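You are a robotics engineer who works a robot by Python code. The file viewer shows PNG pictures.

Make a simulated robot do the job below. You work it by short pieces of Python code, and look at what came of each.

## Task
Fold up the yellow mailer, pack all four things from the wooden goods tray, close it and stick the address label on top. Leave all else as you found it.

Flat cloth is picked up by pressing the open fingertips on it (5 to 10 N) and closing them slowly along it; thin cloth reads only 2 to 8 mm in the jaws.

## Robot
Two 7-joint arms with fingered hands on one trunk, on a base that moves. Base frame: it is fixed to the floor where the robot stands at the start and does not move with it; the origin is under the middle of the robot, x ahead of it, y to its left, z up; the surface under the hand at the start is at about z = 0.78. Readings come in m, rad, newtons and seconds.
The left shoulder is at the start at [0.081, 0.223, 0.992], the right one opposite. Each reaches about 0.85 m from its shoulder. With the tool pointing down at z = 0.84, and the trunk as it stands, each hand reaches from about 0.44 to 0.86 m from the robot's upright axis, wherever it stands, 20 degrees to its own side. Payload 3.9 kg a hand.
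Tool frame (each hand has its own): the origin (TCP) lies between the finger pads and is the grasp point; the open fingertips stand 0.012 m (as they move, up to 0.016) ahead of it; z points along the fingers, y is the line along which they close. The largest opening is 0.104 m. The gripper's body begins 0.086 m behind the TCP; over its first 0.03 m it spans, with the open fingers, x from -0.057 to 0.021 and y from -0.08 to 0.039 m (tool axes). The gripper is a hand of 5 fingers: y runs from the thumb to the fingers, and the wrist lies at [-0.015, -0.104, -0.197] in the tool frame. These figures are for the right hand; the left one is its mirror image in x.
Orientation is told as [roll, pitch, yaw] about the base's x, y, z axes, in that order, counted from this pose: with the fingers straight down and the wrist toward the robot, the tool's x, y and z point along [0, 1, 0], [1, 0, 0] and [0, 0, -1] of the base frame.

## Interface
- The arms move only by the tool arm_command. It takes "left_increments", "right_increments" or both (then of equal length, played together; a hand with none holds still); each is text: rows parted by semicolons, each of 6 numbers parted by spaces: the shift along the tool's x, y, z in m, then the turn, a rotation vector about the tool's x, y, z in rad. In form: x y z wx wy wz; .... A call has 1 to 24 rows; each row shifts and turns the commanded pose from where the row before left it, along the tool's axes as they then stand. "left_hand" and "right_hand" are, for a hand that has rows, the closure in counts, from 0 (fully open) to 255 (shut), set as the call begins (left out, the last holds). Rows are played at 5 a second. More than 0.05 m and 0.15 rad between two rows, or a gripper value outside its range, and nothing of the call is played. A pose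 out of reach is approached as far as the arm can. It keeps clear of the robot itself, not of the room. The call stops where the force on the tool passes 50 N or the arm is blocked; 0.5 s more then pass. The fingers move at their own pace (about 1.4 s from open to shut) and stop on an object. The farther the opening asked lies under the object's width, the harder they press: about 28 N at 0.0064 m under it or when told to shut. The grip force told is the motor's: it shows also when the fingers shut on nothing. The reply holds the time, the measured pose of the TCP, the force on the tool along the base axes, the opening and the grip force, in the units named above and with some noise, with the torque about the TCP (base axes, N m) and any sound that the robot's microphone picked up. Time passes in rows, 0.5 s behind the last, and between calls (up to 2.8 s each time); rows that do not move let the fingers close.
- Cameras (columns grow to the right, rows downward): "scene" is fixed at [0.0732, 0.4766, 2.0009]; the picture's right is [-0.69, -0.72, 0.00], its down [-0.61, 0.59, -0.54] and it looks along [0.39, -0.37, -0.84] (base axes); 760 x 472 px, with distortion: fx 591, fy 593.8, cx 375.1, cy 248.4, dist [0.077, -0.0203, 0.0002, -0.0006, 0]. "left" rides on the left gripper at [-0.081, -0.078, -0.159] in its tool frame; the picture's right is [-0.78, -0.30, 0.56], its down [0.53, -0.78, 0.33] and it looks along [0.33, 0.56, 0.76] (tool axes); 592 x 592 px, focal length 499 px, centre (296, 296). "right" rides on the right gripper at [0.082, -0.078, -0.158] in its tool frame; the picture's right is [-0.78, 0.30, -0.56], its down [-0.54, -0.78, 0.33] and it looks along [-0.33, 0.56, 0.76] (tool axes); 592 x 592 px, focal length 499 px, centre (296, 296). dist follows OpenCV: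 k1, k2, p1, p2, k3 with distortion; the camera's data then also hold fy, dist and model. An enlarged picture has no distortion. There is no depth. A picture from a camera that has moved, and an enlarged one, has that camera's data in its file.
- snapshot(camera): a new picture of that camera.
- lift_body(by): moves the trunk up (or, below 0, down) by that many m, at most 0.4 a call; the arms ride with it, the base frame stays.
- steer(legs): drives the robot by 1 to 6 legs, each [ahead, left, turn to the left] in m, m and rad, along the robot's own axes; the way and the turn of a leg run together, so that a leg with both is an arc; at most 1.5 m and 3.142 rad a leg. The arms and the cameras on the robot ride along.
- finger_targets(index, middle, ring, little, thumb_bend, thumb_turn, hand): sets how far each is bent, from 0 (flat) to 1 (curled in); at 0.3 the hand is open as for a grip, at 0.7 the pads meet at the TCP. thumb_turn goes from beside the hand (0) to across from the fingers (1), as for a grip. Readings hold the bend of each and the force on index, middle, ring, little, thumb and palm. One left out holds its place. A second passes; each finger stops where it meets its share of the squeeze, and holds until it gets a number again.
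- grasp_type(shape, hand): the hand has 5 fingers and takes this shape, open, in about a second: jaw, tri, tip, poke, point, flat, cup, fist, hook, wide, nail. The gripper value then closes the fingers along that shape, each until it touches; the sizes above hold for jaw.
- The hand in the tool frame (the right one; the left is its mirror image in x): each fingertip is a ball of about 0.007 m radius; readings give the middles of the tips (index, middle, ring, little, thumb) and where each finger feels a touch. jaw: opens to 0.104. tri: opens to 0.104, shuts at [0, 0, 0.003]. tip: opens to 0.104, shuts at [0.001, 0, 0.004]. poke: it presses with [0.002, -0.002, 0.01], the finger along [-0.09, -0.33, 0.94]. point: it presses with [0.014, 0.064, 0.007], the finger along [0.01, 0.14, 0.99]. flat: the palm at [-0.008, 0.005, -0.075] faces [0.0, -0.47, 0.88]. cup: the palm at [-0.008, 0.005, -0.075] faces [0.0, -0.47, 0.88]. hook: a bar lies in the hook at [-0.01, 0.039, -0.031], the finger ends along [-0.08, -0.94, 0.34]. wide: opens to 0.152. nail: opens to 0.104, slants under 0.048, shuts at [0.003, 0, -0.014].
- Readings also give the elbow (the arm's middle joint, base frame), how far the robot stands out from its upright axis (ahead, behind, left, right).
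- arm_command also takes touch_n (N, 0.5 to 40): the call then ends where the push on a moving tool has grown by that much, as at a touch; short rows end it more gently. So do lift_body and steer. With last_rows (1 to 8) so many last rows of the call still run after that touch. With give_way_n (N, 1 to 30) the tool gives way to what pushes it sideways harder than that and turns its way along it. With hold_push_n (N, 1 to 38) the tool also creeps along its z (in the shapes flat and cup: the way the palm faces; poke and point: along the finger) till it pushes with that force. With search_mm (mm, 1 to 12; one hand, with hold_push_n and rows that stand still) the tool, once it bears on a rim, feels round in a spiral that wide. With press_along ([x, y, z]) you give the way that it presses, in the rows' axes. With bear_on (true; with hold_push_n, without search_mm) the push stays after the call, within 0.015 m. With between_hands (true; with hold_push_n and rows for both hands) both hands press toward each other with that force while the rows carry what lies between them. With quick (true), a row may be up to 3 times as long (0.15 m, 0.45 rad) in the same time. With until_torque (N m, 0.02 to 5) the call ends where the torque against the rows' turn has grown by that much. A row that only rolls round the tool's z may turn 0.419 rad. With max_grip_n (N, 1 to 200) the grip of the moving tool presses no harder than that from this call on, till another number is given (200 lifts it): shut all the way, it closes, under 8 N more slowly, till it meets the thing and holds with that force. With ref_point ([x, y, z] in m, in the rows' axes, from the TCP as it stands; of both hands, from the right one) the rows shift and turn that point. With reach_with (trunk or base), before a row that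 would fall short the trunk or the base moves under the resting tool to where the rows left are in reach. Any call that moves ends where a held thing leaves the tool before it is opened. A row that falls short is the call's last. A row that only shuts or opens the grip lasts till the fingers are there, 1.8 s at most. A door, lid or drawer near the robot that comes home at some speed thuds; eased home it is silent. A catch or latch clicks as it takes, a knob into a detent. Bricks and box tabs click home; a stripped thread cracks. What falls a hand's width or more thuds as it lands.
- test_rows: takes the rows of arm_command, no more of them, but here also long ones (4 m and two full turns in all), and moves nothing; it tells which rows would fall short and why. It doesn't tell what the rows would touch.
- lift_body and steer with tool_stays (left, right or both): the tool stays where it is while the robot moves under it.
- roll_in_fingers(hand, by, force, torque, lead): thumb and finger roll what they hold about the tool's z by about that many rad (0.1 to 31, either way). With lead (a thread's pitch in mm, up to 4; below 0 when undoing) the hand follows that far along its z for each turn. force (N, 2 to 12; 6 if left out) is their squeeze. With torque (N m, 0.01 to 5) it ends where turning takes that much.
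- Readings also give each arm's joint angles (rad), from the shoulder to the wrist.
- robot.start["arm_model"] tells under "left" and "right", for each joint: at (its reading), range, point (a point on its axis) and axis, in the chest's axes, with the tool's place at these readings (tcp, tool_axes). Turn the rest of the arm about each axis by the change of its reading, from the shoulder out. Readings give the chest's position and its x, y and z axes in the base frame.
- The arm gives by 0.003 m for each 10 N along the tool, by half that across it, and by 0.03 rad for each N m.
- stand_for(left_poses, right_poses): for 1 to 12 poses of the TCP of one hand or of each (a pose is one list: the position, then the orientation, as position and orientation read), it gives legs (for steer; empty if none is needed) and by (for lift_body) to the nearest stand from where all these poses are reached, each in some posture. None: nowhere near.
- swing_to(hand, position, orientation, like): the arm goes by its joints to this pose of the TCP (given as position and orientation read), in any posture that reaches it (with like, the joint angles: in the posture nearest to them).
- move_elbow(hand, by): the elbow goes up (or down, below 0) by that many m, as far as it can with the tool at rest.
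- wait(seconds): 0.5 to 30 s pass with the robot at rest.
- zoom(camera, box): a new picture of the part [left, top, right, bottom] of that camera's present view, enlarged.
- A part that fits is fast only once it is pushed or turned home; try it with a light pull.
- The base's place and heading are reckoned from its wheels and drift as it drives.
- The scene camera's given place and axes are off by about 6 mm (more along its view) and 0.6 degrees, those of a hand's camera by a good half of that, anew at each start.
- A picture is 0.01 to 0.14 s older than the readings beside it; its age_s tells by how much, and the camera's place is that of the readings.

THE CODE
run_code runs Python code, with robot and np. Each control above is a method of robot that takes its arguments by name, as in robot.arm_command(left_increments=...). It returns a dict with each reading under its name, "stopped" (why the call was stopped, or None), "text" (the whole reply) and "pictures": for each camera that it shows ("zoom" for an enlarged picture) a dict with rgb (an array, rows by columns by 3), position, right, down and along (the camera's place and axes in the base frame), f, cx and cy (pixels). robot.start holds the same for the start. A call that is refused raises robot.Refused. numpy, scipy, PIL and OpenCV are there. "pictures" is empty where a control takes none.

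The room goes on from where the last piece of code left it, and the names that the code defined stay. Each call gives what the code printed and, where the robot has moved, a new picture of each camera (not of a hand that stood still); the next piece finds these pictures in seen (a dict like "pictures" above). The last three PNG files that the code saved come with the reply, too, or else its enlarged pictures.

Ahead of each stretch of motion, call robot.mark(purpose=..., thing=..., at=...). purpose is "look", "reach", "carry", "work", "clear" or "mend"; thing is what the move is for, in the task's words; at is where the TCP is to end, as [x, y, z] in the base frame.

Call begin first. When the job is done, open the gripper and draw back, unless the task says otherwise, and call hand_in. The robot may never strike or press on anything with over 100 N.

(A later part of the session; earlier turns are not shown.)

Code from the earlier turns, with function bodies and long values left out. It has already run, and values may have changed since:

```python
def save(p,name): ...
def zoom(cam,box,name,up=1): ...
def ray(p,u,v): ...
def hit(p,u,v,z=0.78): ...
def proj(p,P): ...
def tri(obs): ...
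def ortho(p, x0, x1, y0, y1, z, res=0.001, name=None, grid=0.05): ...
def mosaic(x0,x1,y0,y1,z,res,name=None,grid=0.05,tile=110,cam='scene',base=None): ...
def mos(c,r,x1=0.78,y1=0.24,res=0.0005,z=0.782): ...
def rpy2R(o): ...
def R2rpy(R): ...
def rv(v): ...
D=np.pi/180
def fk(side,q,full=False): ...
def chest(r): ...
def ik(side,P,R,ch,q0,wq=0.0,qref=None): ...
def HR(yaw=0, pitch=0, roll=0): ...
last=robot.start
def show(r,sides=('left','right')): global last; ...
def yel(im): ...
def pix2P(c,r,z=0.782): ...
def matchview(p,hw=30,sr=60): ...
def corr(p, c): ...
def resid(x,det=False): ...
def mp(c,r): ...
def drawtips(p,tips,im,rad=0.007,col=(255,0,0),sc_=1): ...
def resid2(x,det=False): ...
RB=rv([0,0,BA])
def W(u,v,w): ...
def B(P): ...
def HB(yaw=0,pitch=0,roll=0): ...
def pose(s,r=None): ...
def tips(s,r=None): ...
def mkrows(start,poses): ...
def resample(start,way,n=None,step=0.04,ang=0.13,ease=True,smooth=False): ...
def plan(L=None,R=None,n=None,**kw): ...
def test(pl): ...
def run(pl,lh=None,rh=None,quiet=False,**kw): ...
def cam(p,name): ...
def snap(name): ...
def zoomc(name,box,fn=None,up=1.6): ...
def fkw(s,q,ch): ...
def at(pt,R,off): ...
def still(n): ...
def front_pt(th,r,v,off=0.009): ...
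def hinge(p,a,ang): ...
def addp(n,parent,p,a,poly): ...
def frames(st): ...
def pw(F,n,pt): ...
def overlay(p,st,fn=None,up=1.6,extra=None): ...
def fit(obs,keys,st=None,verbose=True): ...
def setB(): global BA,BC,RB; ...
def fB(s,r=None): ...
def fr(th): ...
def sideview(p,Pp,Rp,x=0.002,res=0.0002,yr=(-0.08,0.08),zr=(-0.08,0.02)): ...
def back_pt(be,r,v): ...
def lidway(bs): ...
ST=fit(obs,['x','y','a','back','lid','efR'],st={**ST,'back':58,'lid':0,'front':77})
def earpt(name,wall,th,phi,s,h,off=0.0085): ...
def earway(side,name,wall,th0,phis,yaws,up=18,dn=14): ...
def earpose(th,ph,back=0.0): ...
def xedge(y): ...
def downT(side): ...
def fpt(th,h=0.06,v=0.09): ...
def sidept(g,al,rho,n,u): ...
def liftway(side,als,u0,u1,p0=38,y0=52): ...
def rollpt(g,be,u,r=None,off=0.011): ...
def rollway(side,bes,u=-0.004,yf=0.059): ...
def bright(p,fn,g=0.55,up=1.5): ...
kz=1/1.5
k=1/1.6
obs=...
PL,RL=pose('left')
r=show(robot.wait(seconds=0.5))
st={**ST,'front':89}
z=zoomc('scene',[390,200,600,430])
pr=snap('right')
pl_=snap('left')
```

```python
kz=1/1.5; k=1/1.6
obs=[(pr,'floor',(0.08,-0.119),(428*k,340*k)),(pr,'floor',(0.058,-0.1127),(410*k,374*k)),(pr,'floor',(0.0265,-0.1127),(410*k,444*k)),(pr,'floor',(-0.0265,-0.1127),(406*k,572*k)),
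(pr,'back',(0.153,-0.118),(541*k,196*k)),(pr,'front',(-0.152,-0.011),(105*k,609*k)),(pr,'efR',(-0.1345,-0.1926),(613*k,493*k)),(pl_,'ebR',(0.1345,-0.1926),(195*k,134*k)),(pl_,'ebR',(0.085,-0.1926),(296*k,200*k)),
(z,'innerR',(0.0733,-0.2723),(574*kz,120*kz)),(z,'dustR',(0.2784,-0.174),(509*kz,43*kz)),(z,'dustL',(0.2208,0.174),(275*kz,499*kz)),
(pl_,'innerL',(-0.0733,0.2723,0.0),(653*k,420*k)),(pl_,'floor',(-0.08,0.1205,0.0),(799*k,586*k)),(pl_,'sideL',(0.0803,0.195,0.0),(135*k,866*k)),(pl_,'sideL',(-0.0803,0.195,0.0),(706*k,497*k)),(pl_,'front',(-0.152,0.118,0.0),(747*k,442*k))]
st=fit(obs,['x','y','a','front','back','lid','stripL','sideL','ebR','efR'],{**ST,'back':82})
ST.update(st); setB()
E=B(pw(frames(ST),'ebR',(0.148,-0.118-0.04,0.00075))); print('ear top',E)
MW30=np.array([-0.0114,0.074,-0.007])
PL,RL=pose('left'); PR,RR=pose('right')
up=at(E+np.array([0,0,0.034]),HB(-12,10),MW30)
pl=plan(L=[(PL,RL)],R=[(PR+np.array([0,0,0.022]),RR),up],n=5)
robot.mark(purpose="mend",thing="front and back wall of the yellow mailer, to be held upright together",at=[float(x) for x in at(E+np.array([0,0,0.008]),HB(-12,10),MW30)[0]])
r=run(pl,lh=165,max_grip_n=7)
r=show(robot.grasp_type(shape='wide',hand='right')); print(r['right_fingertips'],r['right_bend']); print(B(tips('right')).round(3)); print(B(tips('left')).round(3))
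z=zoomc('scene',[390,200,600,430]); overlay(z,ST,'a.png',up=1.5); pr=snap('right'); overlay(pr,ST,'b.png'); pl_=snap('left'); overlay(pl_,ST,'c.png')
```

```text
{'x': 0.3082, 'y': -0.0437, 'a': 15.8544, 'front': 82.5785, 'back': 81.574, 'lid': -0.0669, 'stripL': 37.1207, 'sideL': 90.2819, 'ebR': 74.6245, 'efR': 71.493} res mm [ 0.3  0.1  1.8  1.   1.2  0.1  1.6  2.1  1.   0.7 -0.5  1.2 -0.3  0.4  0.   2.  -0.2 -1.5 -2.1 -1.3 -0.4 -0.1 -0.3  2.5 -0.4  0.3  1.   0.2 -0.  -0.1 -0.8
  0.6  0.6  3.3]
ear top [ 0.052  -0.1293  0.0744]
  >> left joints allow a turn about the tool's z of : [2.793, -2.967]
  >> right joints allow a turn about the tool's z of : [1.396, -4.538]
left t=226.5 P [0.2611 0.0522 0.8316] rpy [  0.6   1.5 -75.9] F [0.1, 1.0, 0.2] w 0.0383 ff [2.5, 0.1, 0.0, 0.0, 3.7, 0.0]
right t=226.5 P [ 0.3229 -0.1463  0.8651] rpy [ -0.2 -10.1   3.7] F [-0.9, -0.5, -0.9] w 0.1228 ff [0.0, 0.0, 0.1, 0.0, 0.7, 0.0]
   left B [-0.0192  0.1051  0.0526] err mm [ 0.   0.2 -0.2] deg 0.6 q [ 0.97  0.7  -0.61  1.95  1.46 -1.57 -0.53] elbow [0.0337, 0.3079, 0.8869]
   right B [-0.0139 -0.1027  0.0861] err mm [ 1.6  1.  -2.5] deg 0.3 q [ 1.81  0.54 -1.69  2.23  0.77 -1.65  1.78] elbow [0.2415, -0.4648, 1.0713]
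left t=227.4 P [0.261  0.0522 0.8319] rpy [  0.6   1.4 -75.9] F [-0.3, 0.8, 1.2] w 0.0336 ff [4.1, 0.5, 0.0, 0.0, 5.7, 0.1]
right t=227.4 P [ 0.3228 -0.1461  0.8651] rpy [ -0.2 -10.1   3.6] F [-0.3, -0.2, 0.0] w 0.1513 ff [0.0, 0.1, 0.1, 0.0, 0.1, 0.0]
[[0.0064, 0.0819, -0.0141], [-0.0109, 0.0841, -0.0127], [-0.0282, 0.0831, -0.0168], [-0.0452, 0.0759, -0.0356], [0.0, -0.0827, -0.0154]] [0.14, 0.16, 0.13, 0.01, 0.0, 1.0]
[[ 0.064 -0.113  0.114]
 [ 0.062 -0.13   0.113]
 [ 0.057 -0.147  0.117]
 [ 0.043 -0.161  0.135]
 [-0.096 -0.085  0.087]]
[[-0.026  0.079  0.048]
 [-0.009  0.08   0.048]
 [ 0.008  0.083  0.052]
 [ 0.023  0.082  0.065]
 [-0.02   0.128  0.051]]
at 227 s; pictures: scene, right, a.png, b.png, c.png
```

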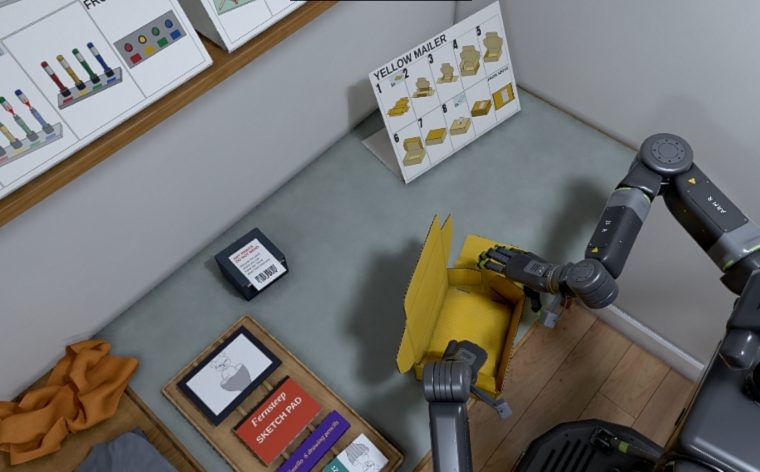

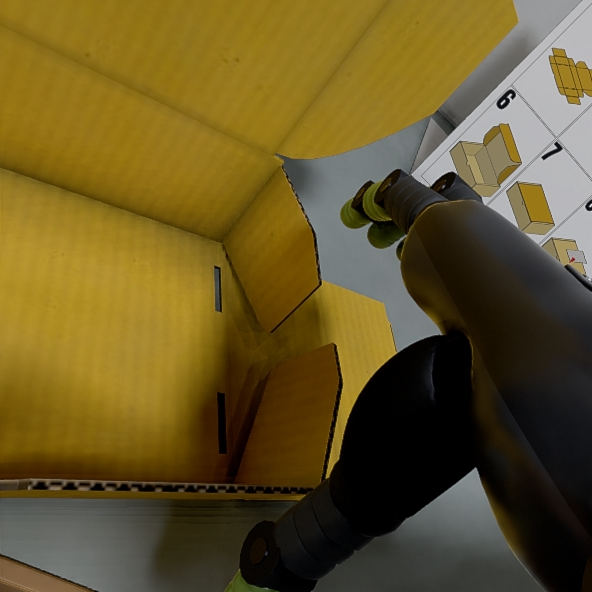

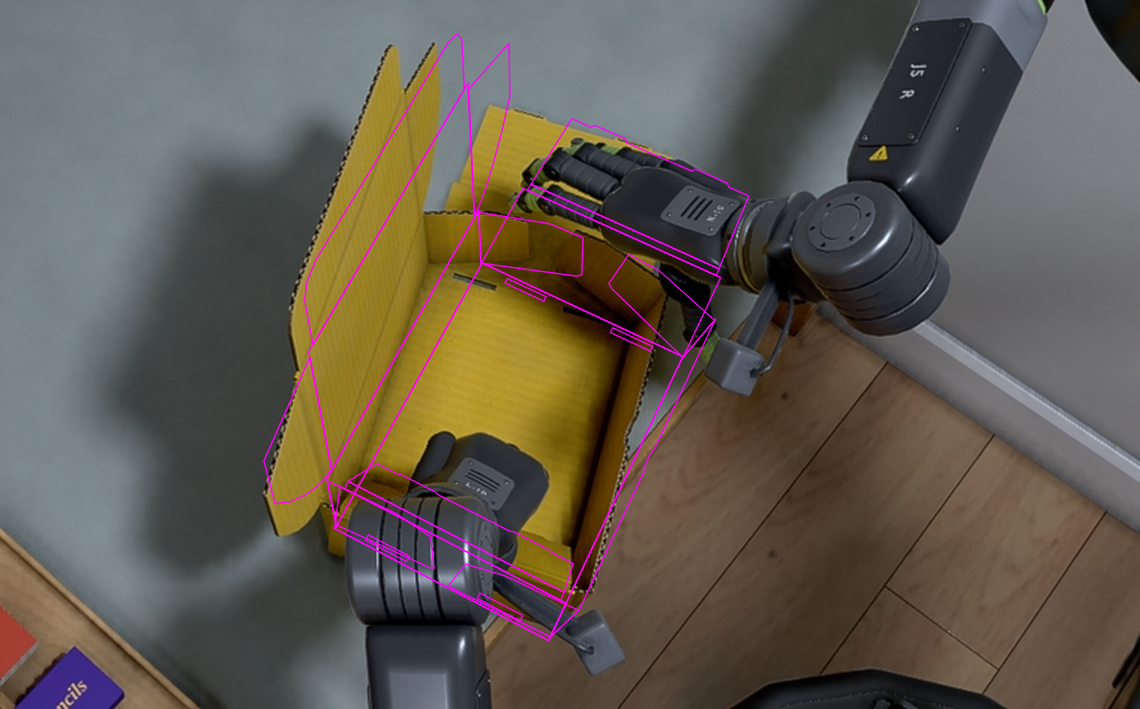

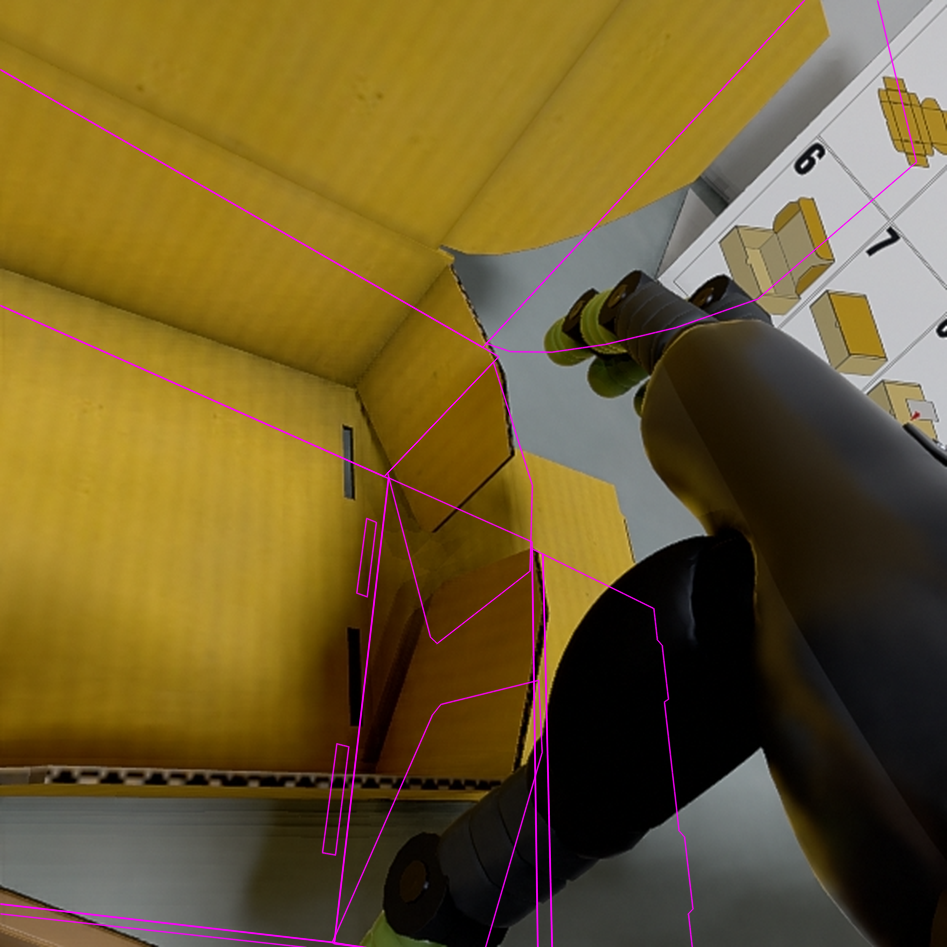

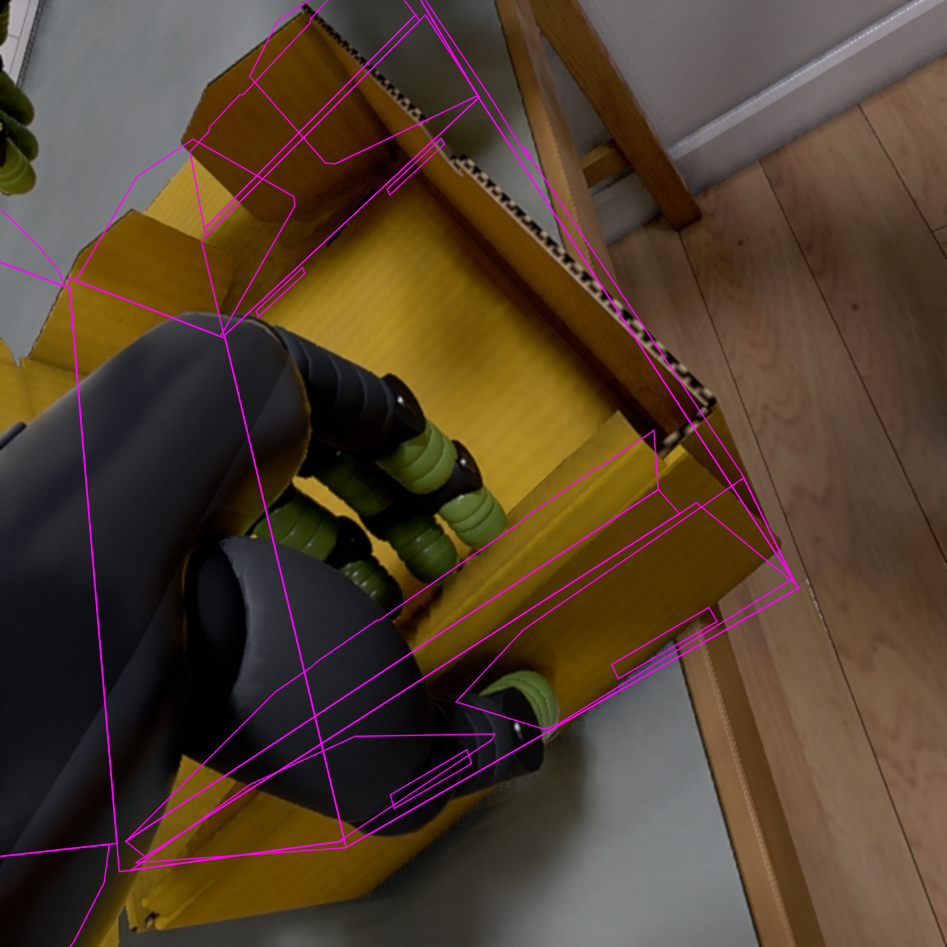

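```python
obs=[(pr,'floor',(0.08,-0.119),(357*k,388*k)),(pr,'floor',(0.058,-0.1127),(342*k,425*k)),(pr,'floor',(0.0265,-0.1127),(343*k,497*k)),(pr,'floor',(-0.0265,-0.1127),(347*k,628*k)),(pr,'floor',(-0.058,-0.1127),(350*k,725*k)),
(pr,'back',(0.153,-0.118),(456*k,258*k)),(pr,'front',(-0.152,-0.011),(50*k,771*k)),(pr,'efR',(-0.1345,-0.1926),(535*k,548*k)),(pr,'ebR',(0.1345,-0.1926),(512*k,455*k)),(pr,'ebR',(0.147,-0.1686),(505*k,378*k)),(pl_,'ebR',(0.1345,-0.1926),(130*k,211*k)),
(z,'innerR',(0.0733,-0.2723),(490*kz,106*kz)),(z,'dustR',(0.2784,-0.174),(436*kz,44*kz)),(z,'dustL',(0.2208,0.174),(278*kz,534*kz)),
(pl_,'innerL',(-0.0733,0.2723,0.0),(618*k,411*k)),(pl_,'floor',(-0.08,0.1205,0.0),(782*k,550*k)),(pl_,'sideL',(0.0803,0.195,0.0),(157*k,928*k)),(pl_,'sideL',(-0.0803,0.195,0.0),(684*k,453*k)),(pl_,'front',(-0.152,0.118,0.0),(715*k,400*k)),(pl_,'front',(-0.152,-0.118),(306*k,8*k))]
st=fit(obs,['x','y','a','front','back','lid','stripL','sideL','ebR','efR'],{**ST,'a':26})
ST.update(st); setB()
E=B(pw(frames(ST),'ebR',(0.148,-0.118-0.04,0.00075))); print('ear top',E)
print(B(tips('right')).round(4)); print(B(tips('left')).round(4)); print('L',B(pose('left')[0]),(R2rpy(RB.T@pose('left')[1])/D).round(1),'R',B(pose('right')[0]),(R2rpy(RB.T@pose('right')[1])/D).round(1))
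overlay(z,st,'a.png',up=1.5); overlay(pr,st,'b.png'); overlay(pl_,st,'c.png')
```

```text
{'x': 0.3243, 'y': -0.0355, 'a': 25.4958, 'front': 81.8817, 'back': 81.4146, 'lid': 0.892, 'stripL': 37.5455, 'sideL': 90.1866, 'ebR': 73.0182, 'efR': 71.4077} res mm [-0.3  0.3  0.8  1.5  1.   0.5  0.7  2.1  0.5  1.  -0.2  0.1 -0.7  1.8 -1.   1.5  0.6  0.2  0.2 -0.4  0.1  2.2 -1.  -1.1 -0.8 -1.   1.4  2.1 -1.   1.  -0.4
 -0.  -1.   0.8 -1.4  0.4  0.8  1.7 -1.3  0.9]
ear top [ 0.0525 -0.1304  0.0744]
[[ 0.0259 -0.1224  0.1144]
 [ 0.0217 -0.1393  0.1134]
 [ 0.0137 -0.1547  0.1174]
 [-0.0023 -0.1666  0.1346]
 [-0.127  -0.0678  0.0867]]
[[-0.0305  0.0821  0.0475]
 [-0.0132  0.08    0.0478]
 [ 0.0035  0.0802  0.0524]
 [ 0.0184  0.0765  0.0652]
 [-0.0164  0.1287  0.0506]]
L [-0.0194  0.1064  0.0529] [   0.6    1.4 -101.4] R [-0.049  -0.0992  0.0861] [ -0.2 -10.1 -21.9]
at 227 s; pictures: a.png, b.png, c.png
```

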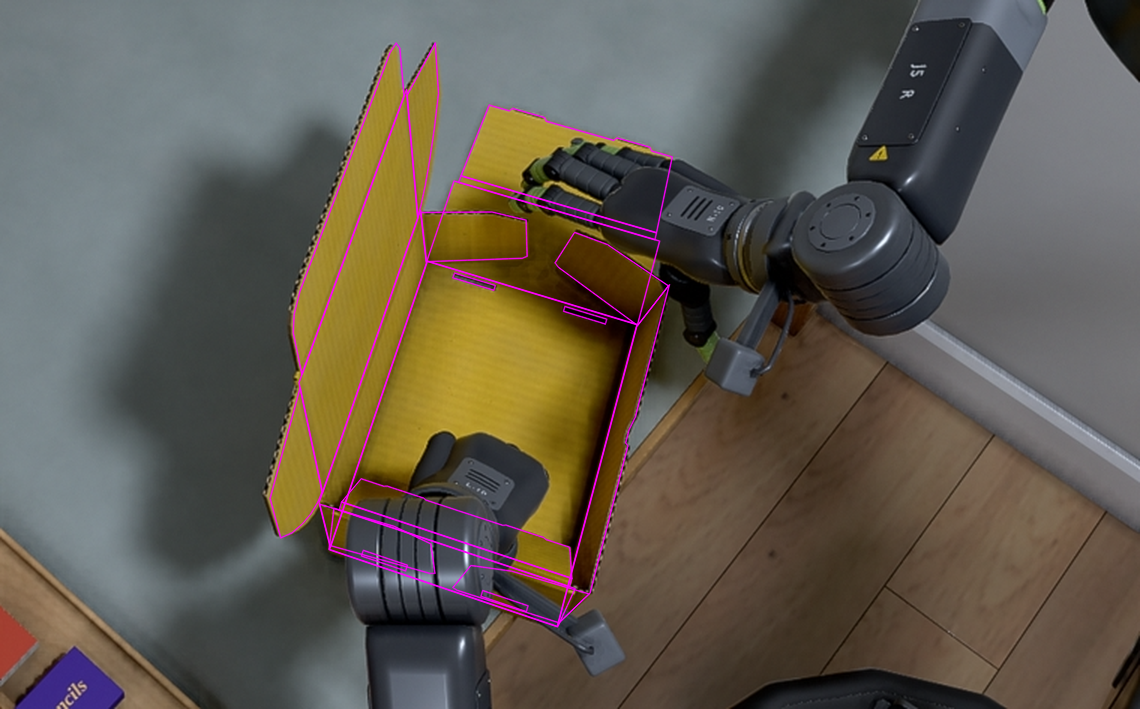

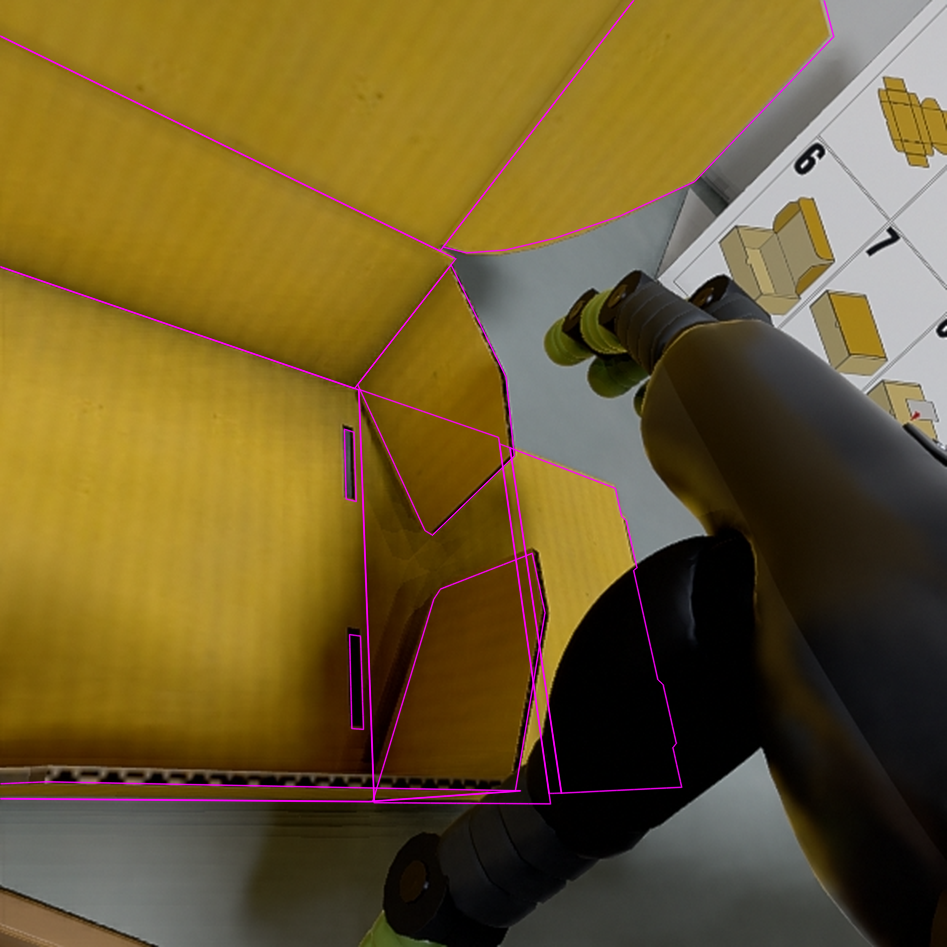

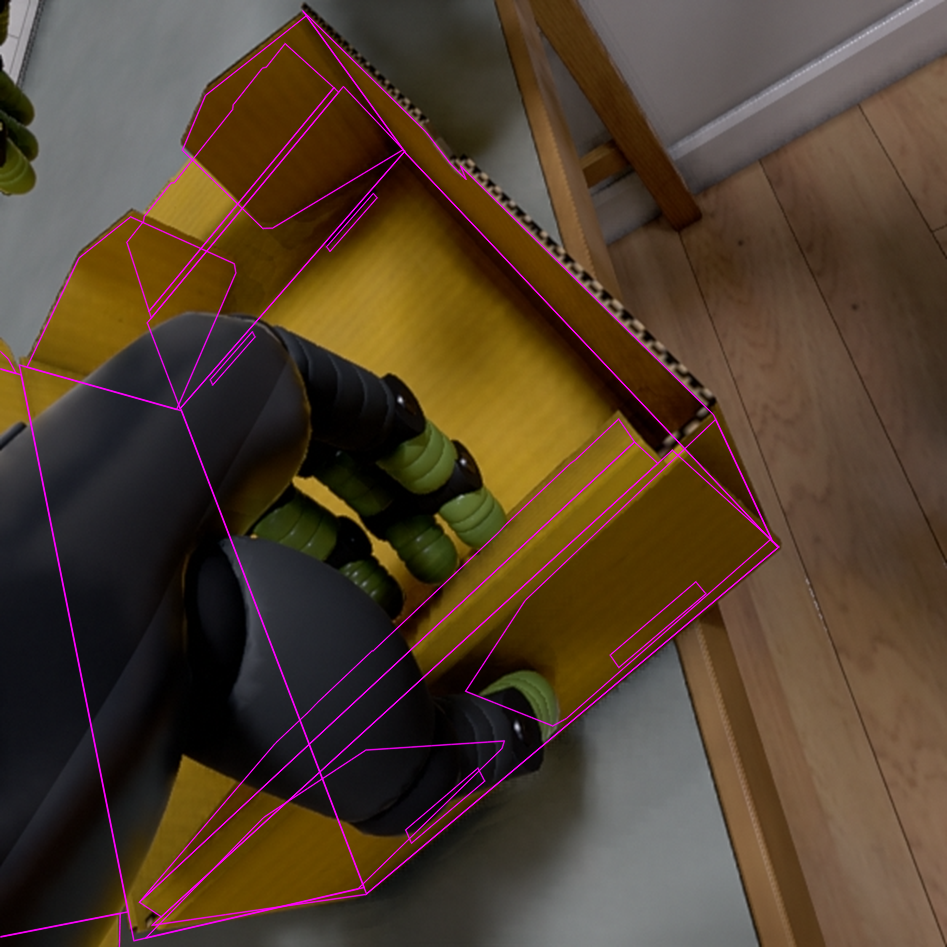

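```python
MW=np.array([-0.0109,0.0841,-0.0127])
tg=at((0.055,-0.1325,0.0895),HB(-10,10),MW)
way=[(tg[0]+RB@np.array([-0.008,0,0.016]),HB(-13,10)),tg]
pl=plan(R=way,n=6); r=run(pl); print(B(tips('right')).round(4))
robot.mark(purpose="work",thing="front and back wall of the yellow mailer, held upright",at=[float(x) for x in tg[0]])
r=show(robot.arm_command(right_increments=still(4),right_hand=56,max_grip_n=7)); print(B(tips('right')).round(4),r['right_bend'],r.get('right_touch'))
st={**ST,'front':89,'back':89}
z=zoomc('scene',[390,200,600,430]); overlay(z,st,'a.png',up=1.5); pr=snap('right'); overlay(pr,st,'b.png'); pl_=snap('left'); overlay(pl_,st,'c.png')
```

```text
>> right joints allow a turn about the tool's z of : [1.571, -4.189]
right t=229.0 P [ 0.3472 -0.1424  0.8426] rpy [ 0.  -9.3 15.9] F [-1.6, -1.0, 5.5] w 0.1513 ff [0.0, 0.1, 0.0, 0.0, 6.4, 0.1]
   right B [-0.0254 -0.1064  0.0636] err mm [-3.2  0.   1.2] deg 0.8 q [ 1.78  0.63 -1.74  2.16  0.7  -1.35  1.55] elbow [0.2306, -0.496, 1.0653]
[[ 0.0531 -0.1131  0.0908]
 [ 0.0526 -0.1306  0.0898]
 [ 0.0485 -0.1471  0.0939]
 [ 0.0353 -0.1624  0.111 ]
 [-0.1096 -0.0932  0.065 ]]
  >> right joints allow a turn about the tool's z of : [1.571, -4.189]
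left t=231.0 P [0.2608 0.052  0.8319] rpy [  0.6   1.5 -76. ] F [0.2, -0.2, 1.8] w 0.0335 ff [1.7, 0.0, 0.0, 0.1, 1.5, 0.1]
right t=231.0 P [ 0.3483 -0.1436  0.8445] rpy [ -0.1 -10.4  15.8] F [0.4, -0.1, 3.8] w 0.1193 ff [0.1, 0.7, 0.0, 0.0, 1.0, 0.1]
[[ 0.0354 -0.1129  0.0756]
 [ 0.0382 -0.1315  0.0782]
 [ 0.0302 -0.1445  0.0775]
 [ 0.0215 -0.1592  0.0969]
 [-0.086  -0.0979  0.0552]] [0.31, 0.26, 0.29, 0.28, 0.15, 0.98] [None, [-0.0093, 0.0703, 0.0076], None, None, [0.0009, -0.0557, -0.0004]]
at 231 s; pictures: scene, right, a.png, b.png, c.png
```

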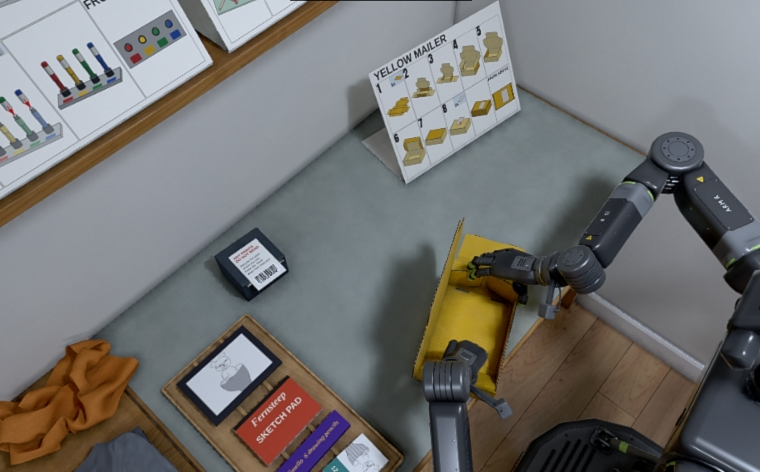

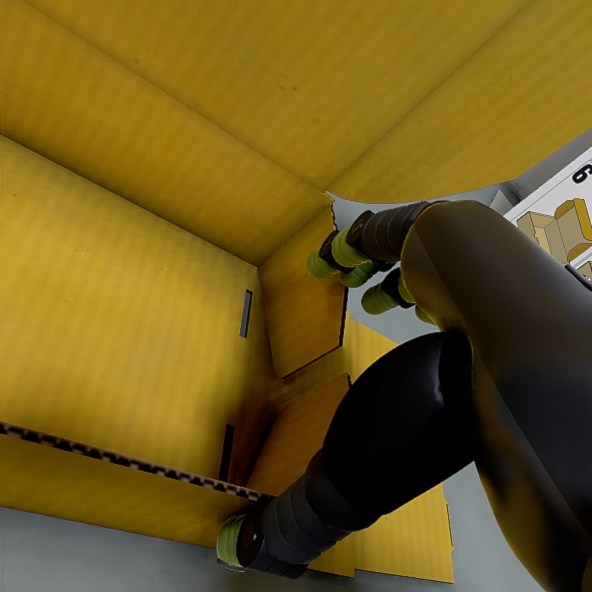

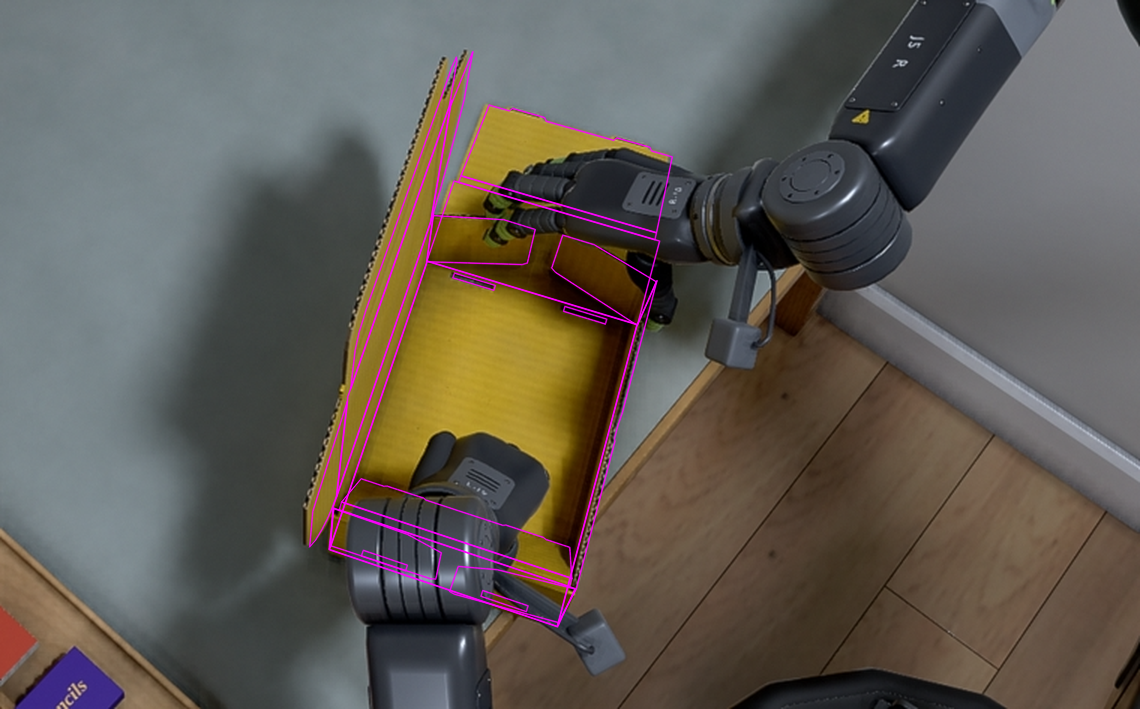

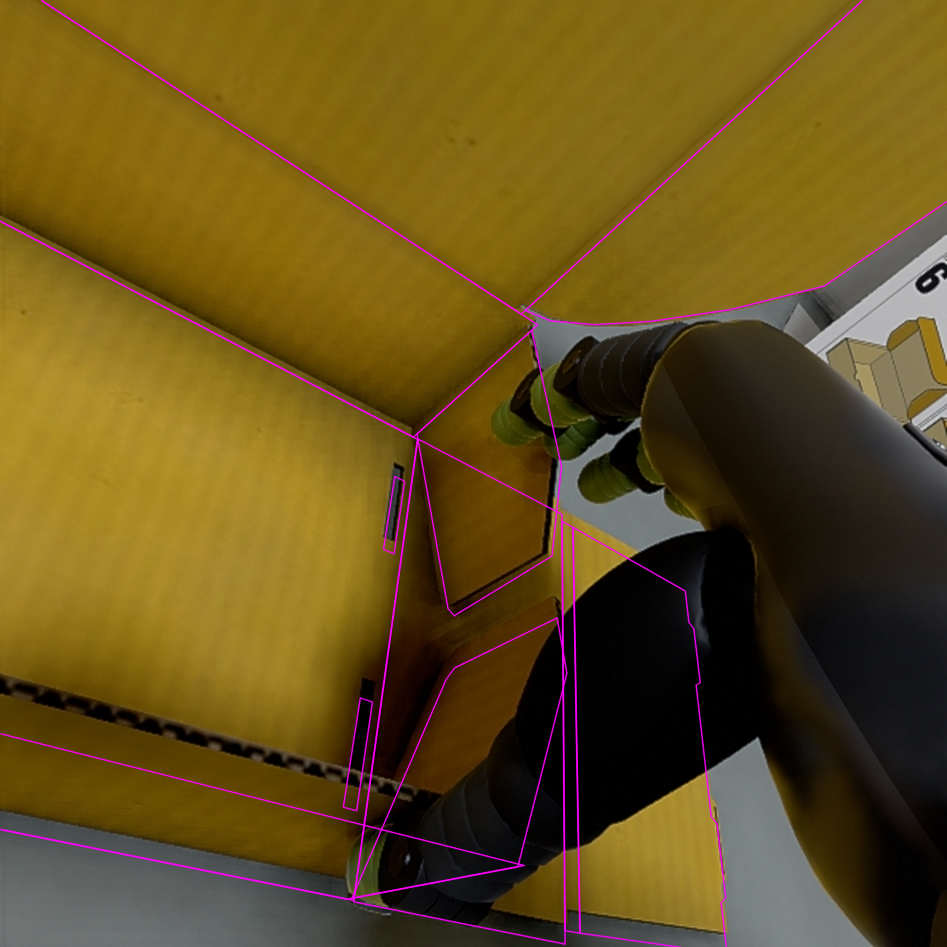

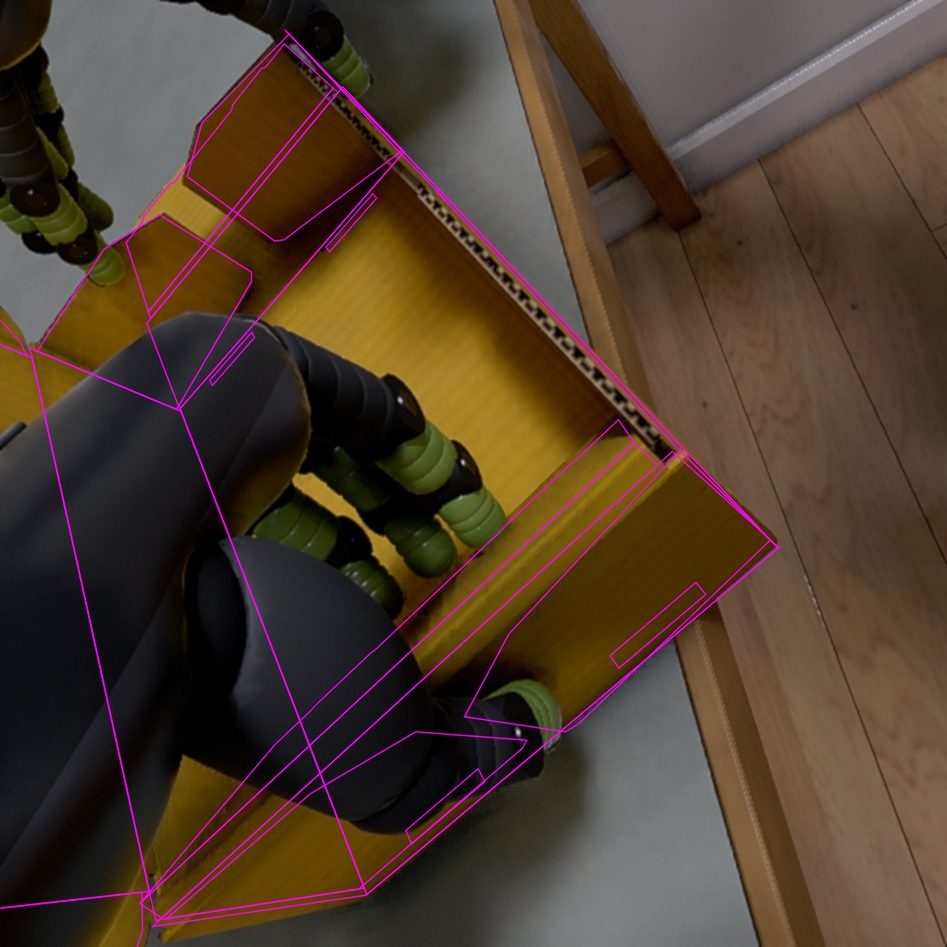

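```python
ST.update(front=91,back=88.5)
way=[(W(-0.018,0.1075,0.047),HB(-95,0)),(W(-0.017,0.1105,0.040),HB(-91,0))]
pl=plan(L=way,n=5)
robot.mark(purpose="work",thing="left inner wall of the yellow mailer, pressed against the ears",at=[float(x) for x in W(-0.017,0.1165,0.04)])
r=run(pl,lh=200,max_grip_n=9); print(fB('left'),fB('right'),B(tips('left')).round(3),r['left_gripper_force'],r['right_finger forces'])
st={**ST,'stripL':60}
pr=snap('right'); overlay(pr,st,'b.png'); pl_=snap('left'); overlay(pl_,st,'c.png')
```

```text
>> left joints allow a turn about the tool's z of : [2.967, -2.793]
left t=232.8 P [0.2619 0.0571 0.8205] rpy [  0.1  -0.2 -65.4] F [-2.4, 2.0, 5.3] w 0.0243 ff [3.2, 0.1, 0.3, 0.0, 5.4, 0.0]
   left B [-0.0165  0.1104  0.0415] err mm [0.5 0.1 1.5] deg 0.2 q [ 0.89  0.74 -0.58  2.01  1.38 -1.48 -0.38] elbow [0.0151, 0.3167, 0.8792]
[-1.3  2.8  5.3] [-1.5 -0.1  2.7] [[-0.023  0.091  0.039]
 [-0.006  0.091  0.038]
 [ 0.012  0.093  0.041]
 [ 0.026  0.091  0.054]
 [-0.017  0.123  0.04 ]] 8.4 [0.0, 3.3, 0.0, 0.0, 0.1, 0.1]
at 233 s; pictures: scene, left, b.png, c.png
```

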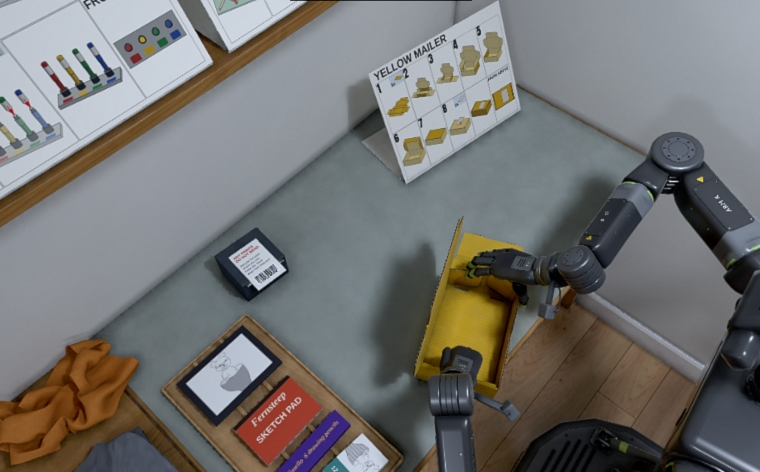

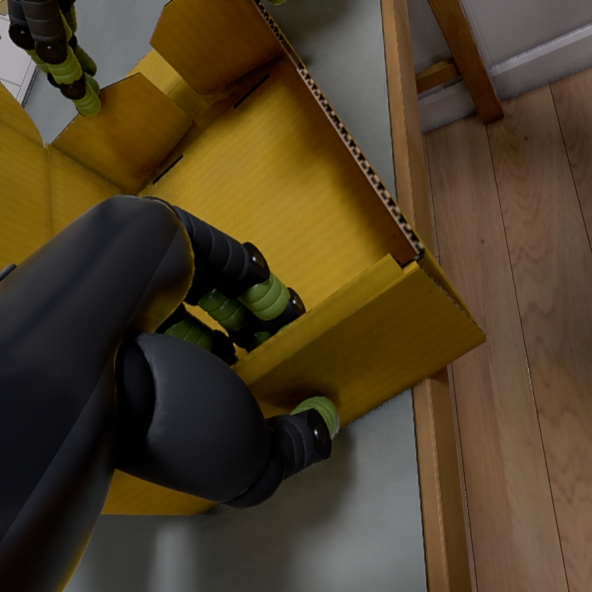

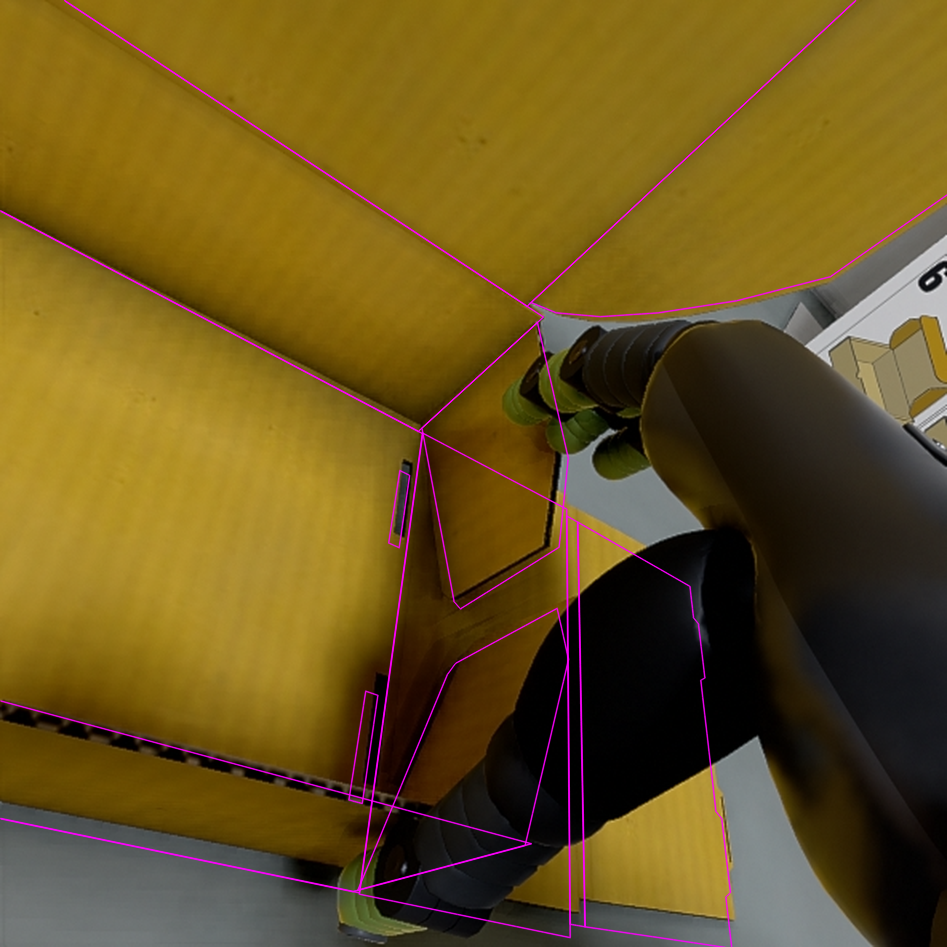

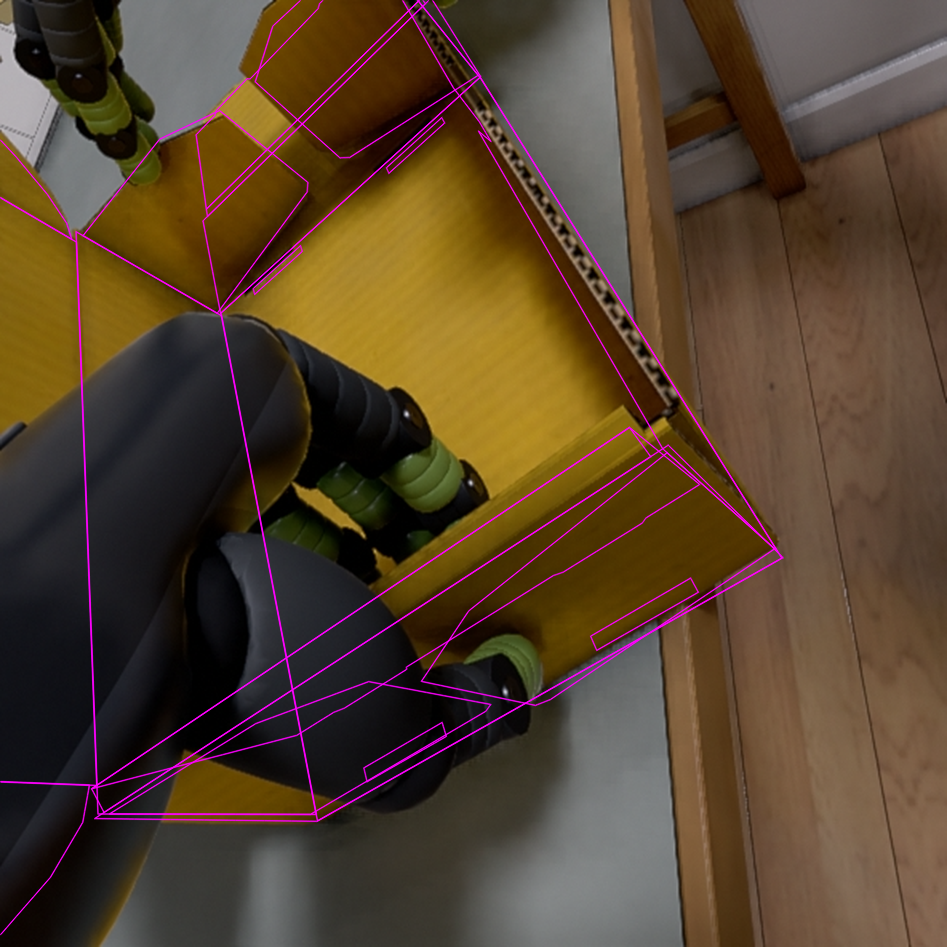

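```python
import inspect
from PIL import Image
ps=snap('scene'); pl_=snap('left'); pr_=snap('right')
Image.fromarray(ps['rgb']).resize((1520,944)).save('s.png'); Image.fromarray(pl_['rgb']).resize((1000,1000)).save('l.png'); Image.fromarray(pr_['rgb']).resize((1000,1000)).save('r.png')
print(last.keys())
print(last['text'])
```

```text
dict_keys(['stopped', 'text', 'clock', 'left_position', 'left_orientation', 'left_contact_force', 'left_wrist_torque', 'left_gripper_width', 'left_gripper_force', 'left_shape', 'left_bend', 'left_finger forces', 'left_fingertips', 'left_touch', 'left_joint angles', 'left_elbow', 'right_position', 'right_orientation', 'right_contact_force', 'right_wrist_torque', 'right_gripper_width', 'right_gripper_force', 'right_shape', 'right_bend', 'right_finger forces', 'right_fingertips', 'right_touch', 'right_joint angles', 'right_elbow', "left joints allow a turn about the tool's z of", 'trunk travel left (down, up)', 'robot x, y, heading', 'stands out', 'chest position', 'chest axes', 'pictures'])
clock: 232.8
left_position: [0.2619, 0.0571, 0.8205]
left_orientation: [0.002, -0.003, -1.141]
left_contact_force: [-2.4, 2.0, 5.3]
left_wrist_torque: [0.0, 0.0, 0.0]
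left_gripper_width: 0.0243
left_gripper_force: 8.4
left_shape: jaw
left_bend: [0.63, 0.61, 0.63, 0.63, 0.62, 1.0]
left_finger forces: [3.2, 0.1, 0.3, 0.0, 5.4, 0.0]
left_fingertips: [[-0.0058, 0.0192, 0.0027], [0.011, 0.0194, 0.0031], [0.0289, 0.0174, 0.0006], [0.043, 0.0183, -0.0123], [-0.001, -0.0123, 0.0013]]
left_touch: [[-0.0058, 0.0124, 0.0035], -, -, -, [-0.0013, -0.0076, 0.0022]]
left_joint angles: [0.887, 0.737, -0.583, 2.009, 1.375, -1.478, -0.384]
left_elbow: [0.0151, 0.3167, 0.8792]
right_position: [0.3494, -0.1436, 0.8433]
right_orientation: [-0.002, -0.176, 0.276]
right_contact_force: [-1.3, -0.7, 2.7]
right_wrist_torque: [0.06, -0.22, -0.05]
right_gripper_width: 0.1167
right_gripper_force: 0.7
right_shape: wide
right_bend: [0.27, 0.26, 0.26, 0.21, 0.12, 0.97]
right_finger forces: [0.0, 3.3, 0.0, 0.0, 0.1, 0.1]
right_fingertips: [[0.0059, 0.0651, -0.0013], [-0.0109, 0.0672, 0.0003], [-0.0273, 0.0656, -0.0041], [-0.0425, 0.0637, -0.025], [-0.0004, -0.0662, -0.0025]]
right_touch: [-, [-0.0099, 0.0705, 0.0073], -, -, -]
right_joint angles: [1.773, 0.634, -1.742, 2.164, 0.681, -1.353, 1.559]
right_elbow: [0.2329, -0.4953, 1.0633]
left joints allow a turn about the tool's z of: [2.967, -2.793]
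trunk travel left (down, up): [-0.179, 0.212]
robot x, y, heading: [-0.154, -0.1477, 0.147]
stands out: [0.579, 0.423, 0.515, 0.468]
chest position: [-0.1382, -0.1437, 1.0603]
chest axes: [[0.9765, 0.1426, -0.1616], [-0.1445, 0.9895, -0.0005], [0.1598, 0.0238, 0.9869]]
at 233 s; pictures: s.png, l.png, r.png
```

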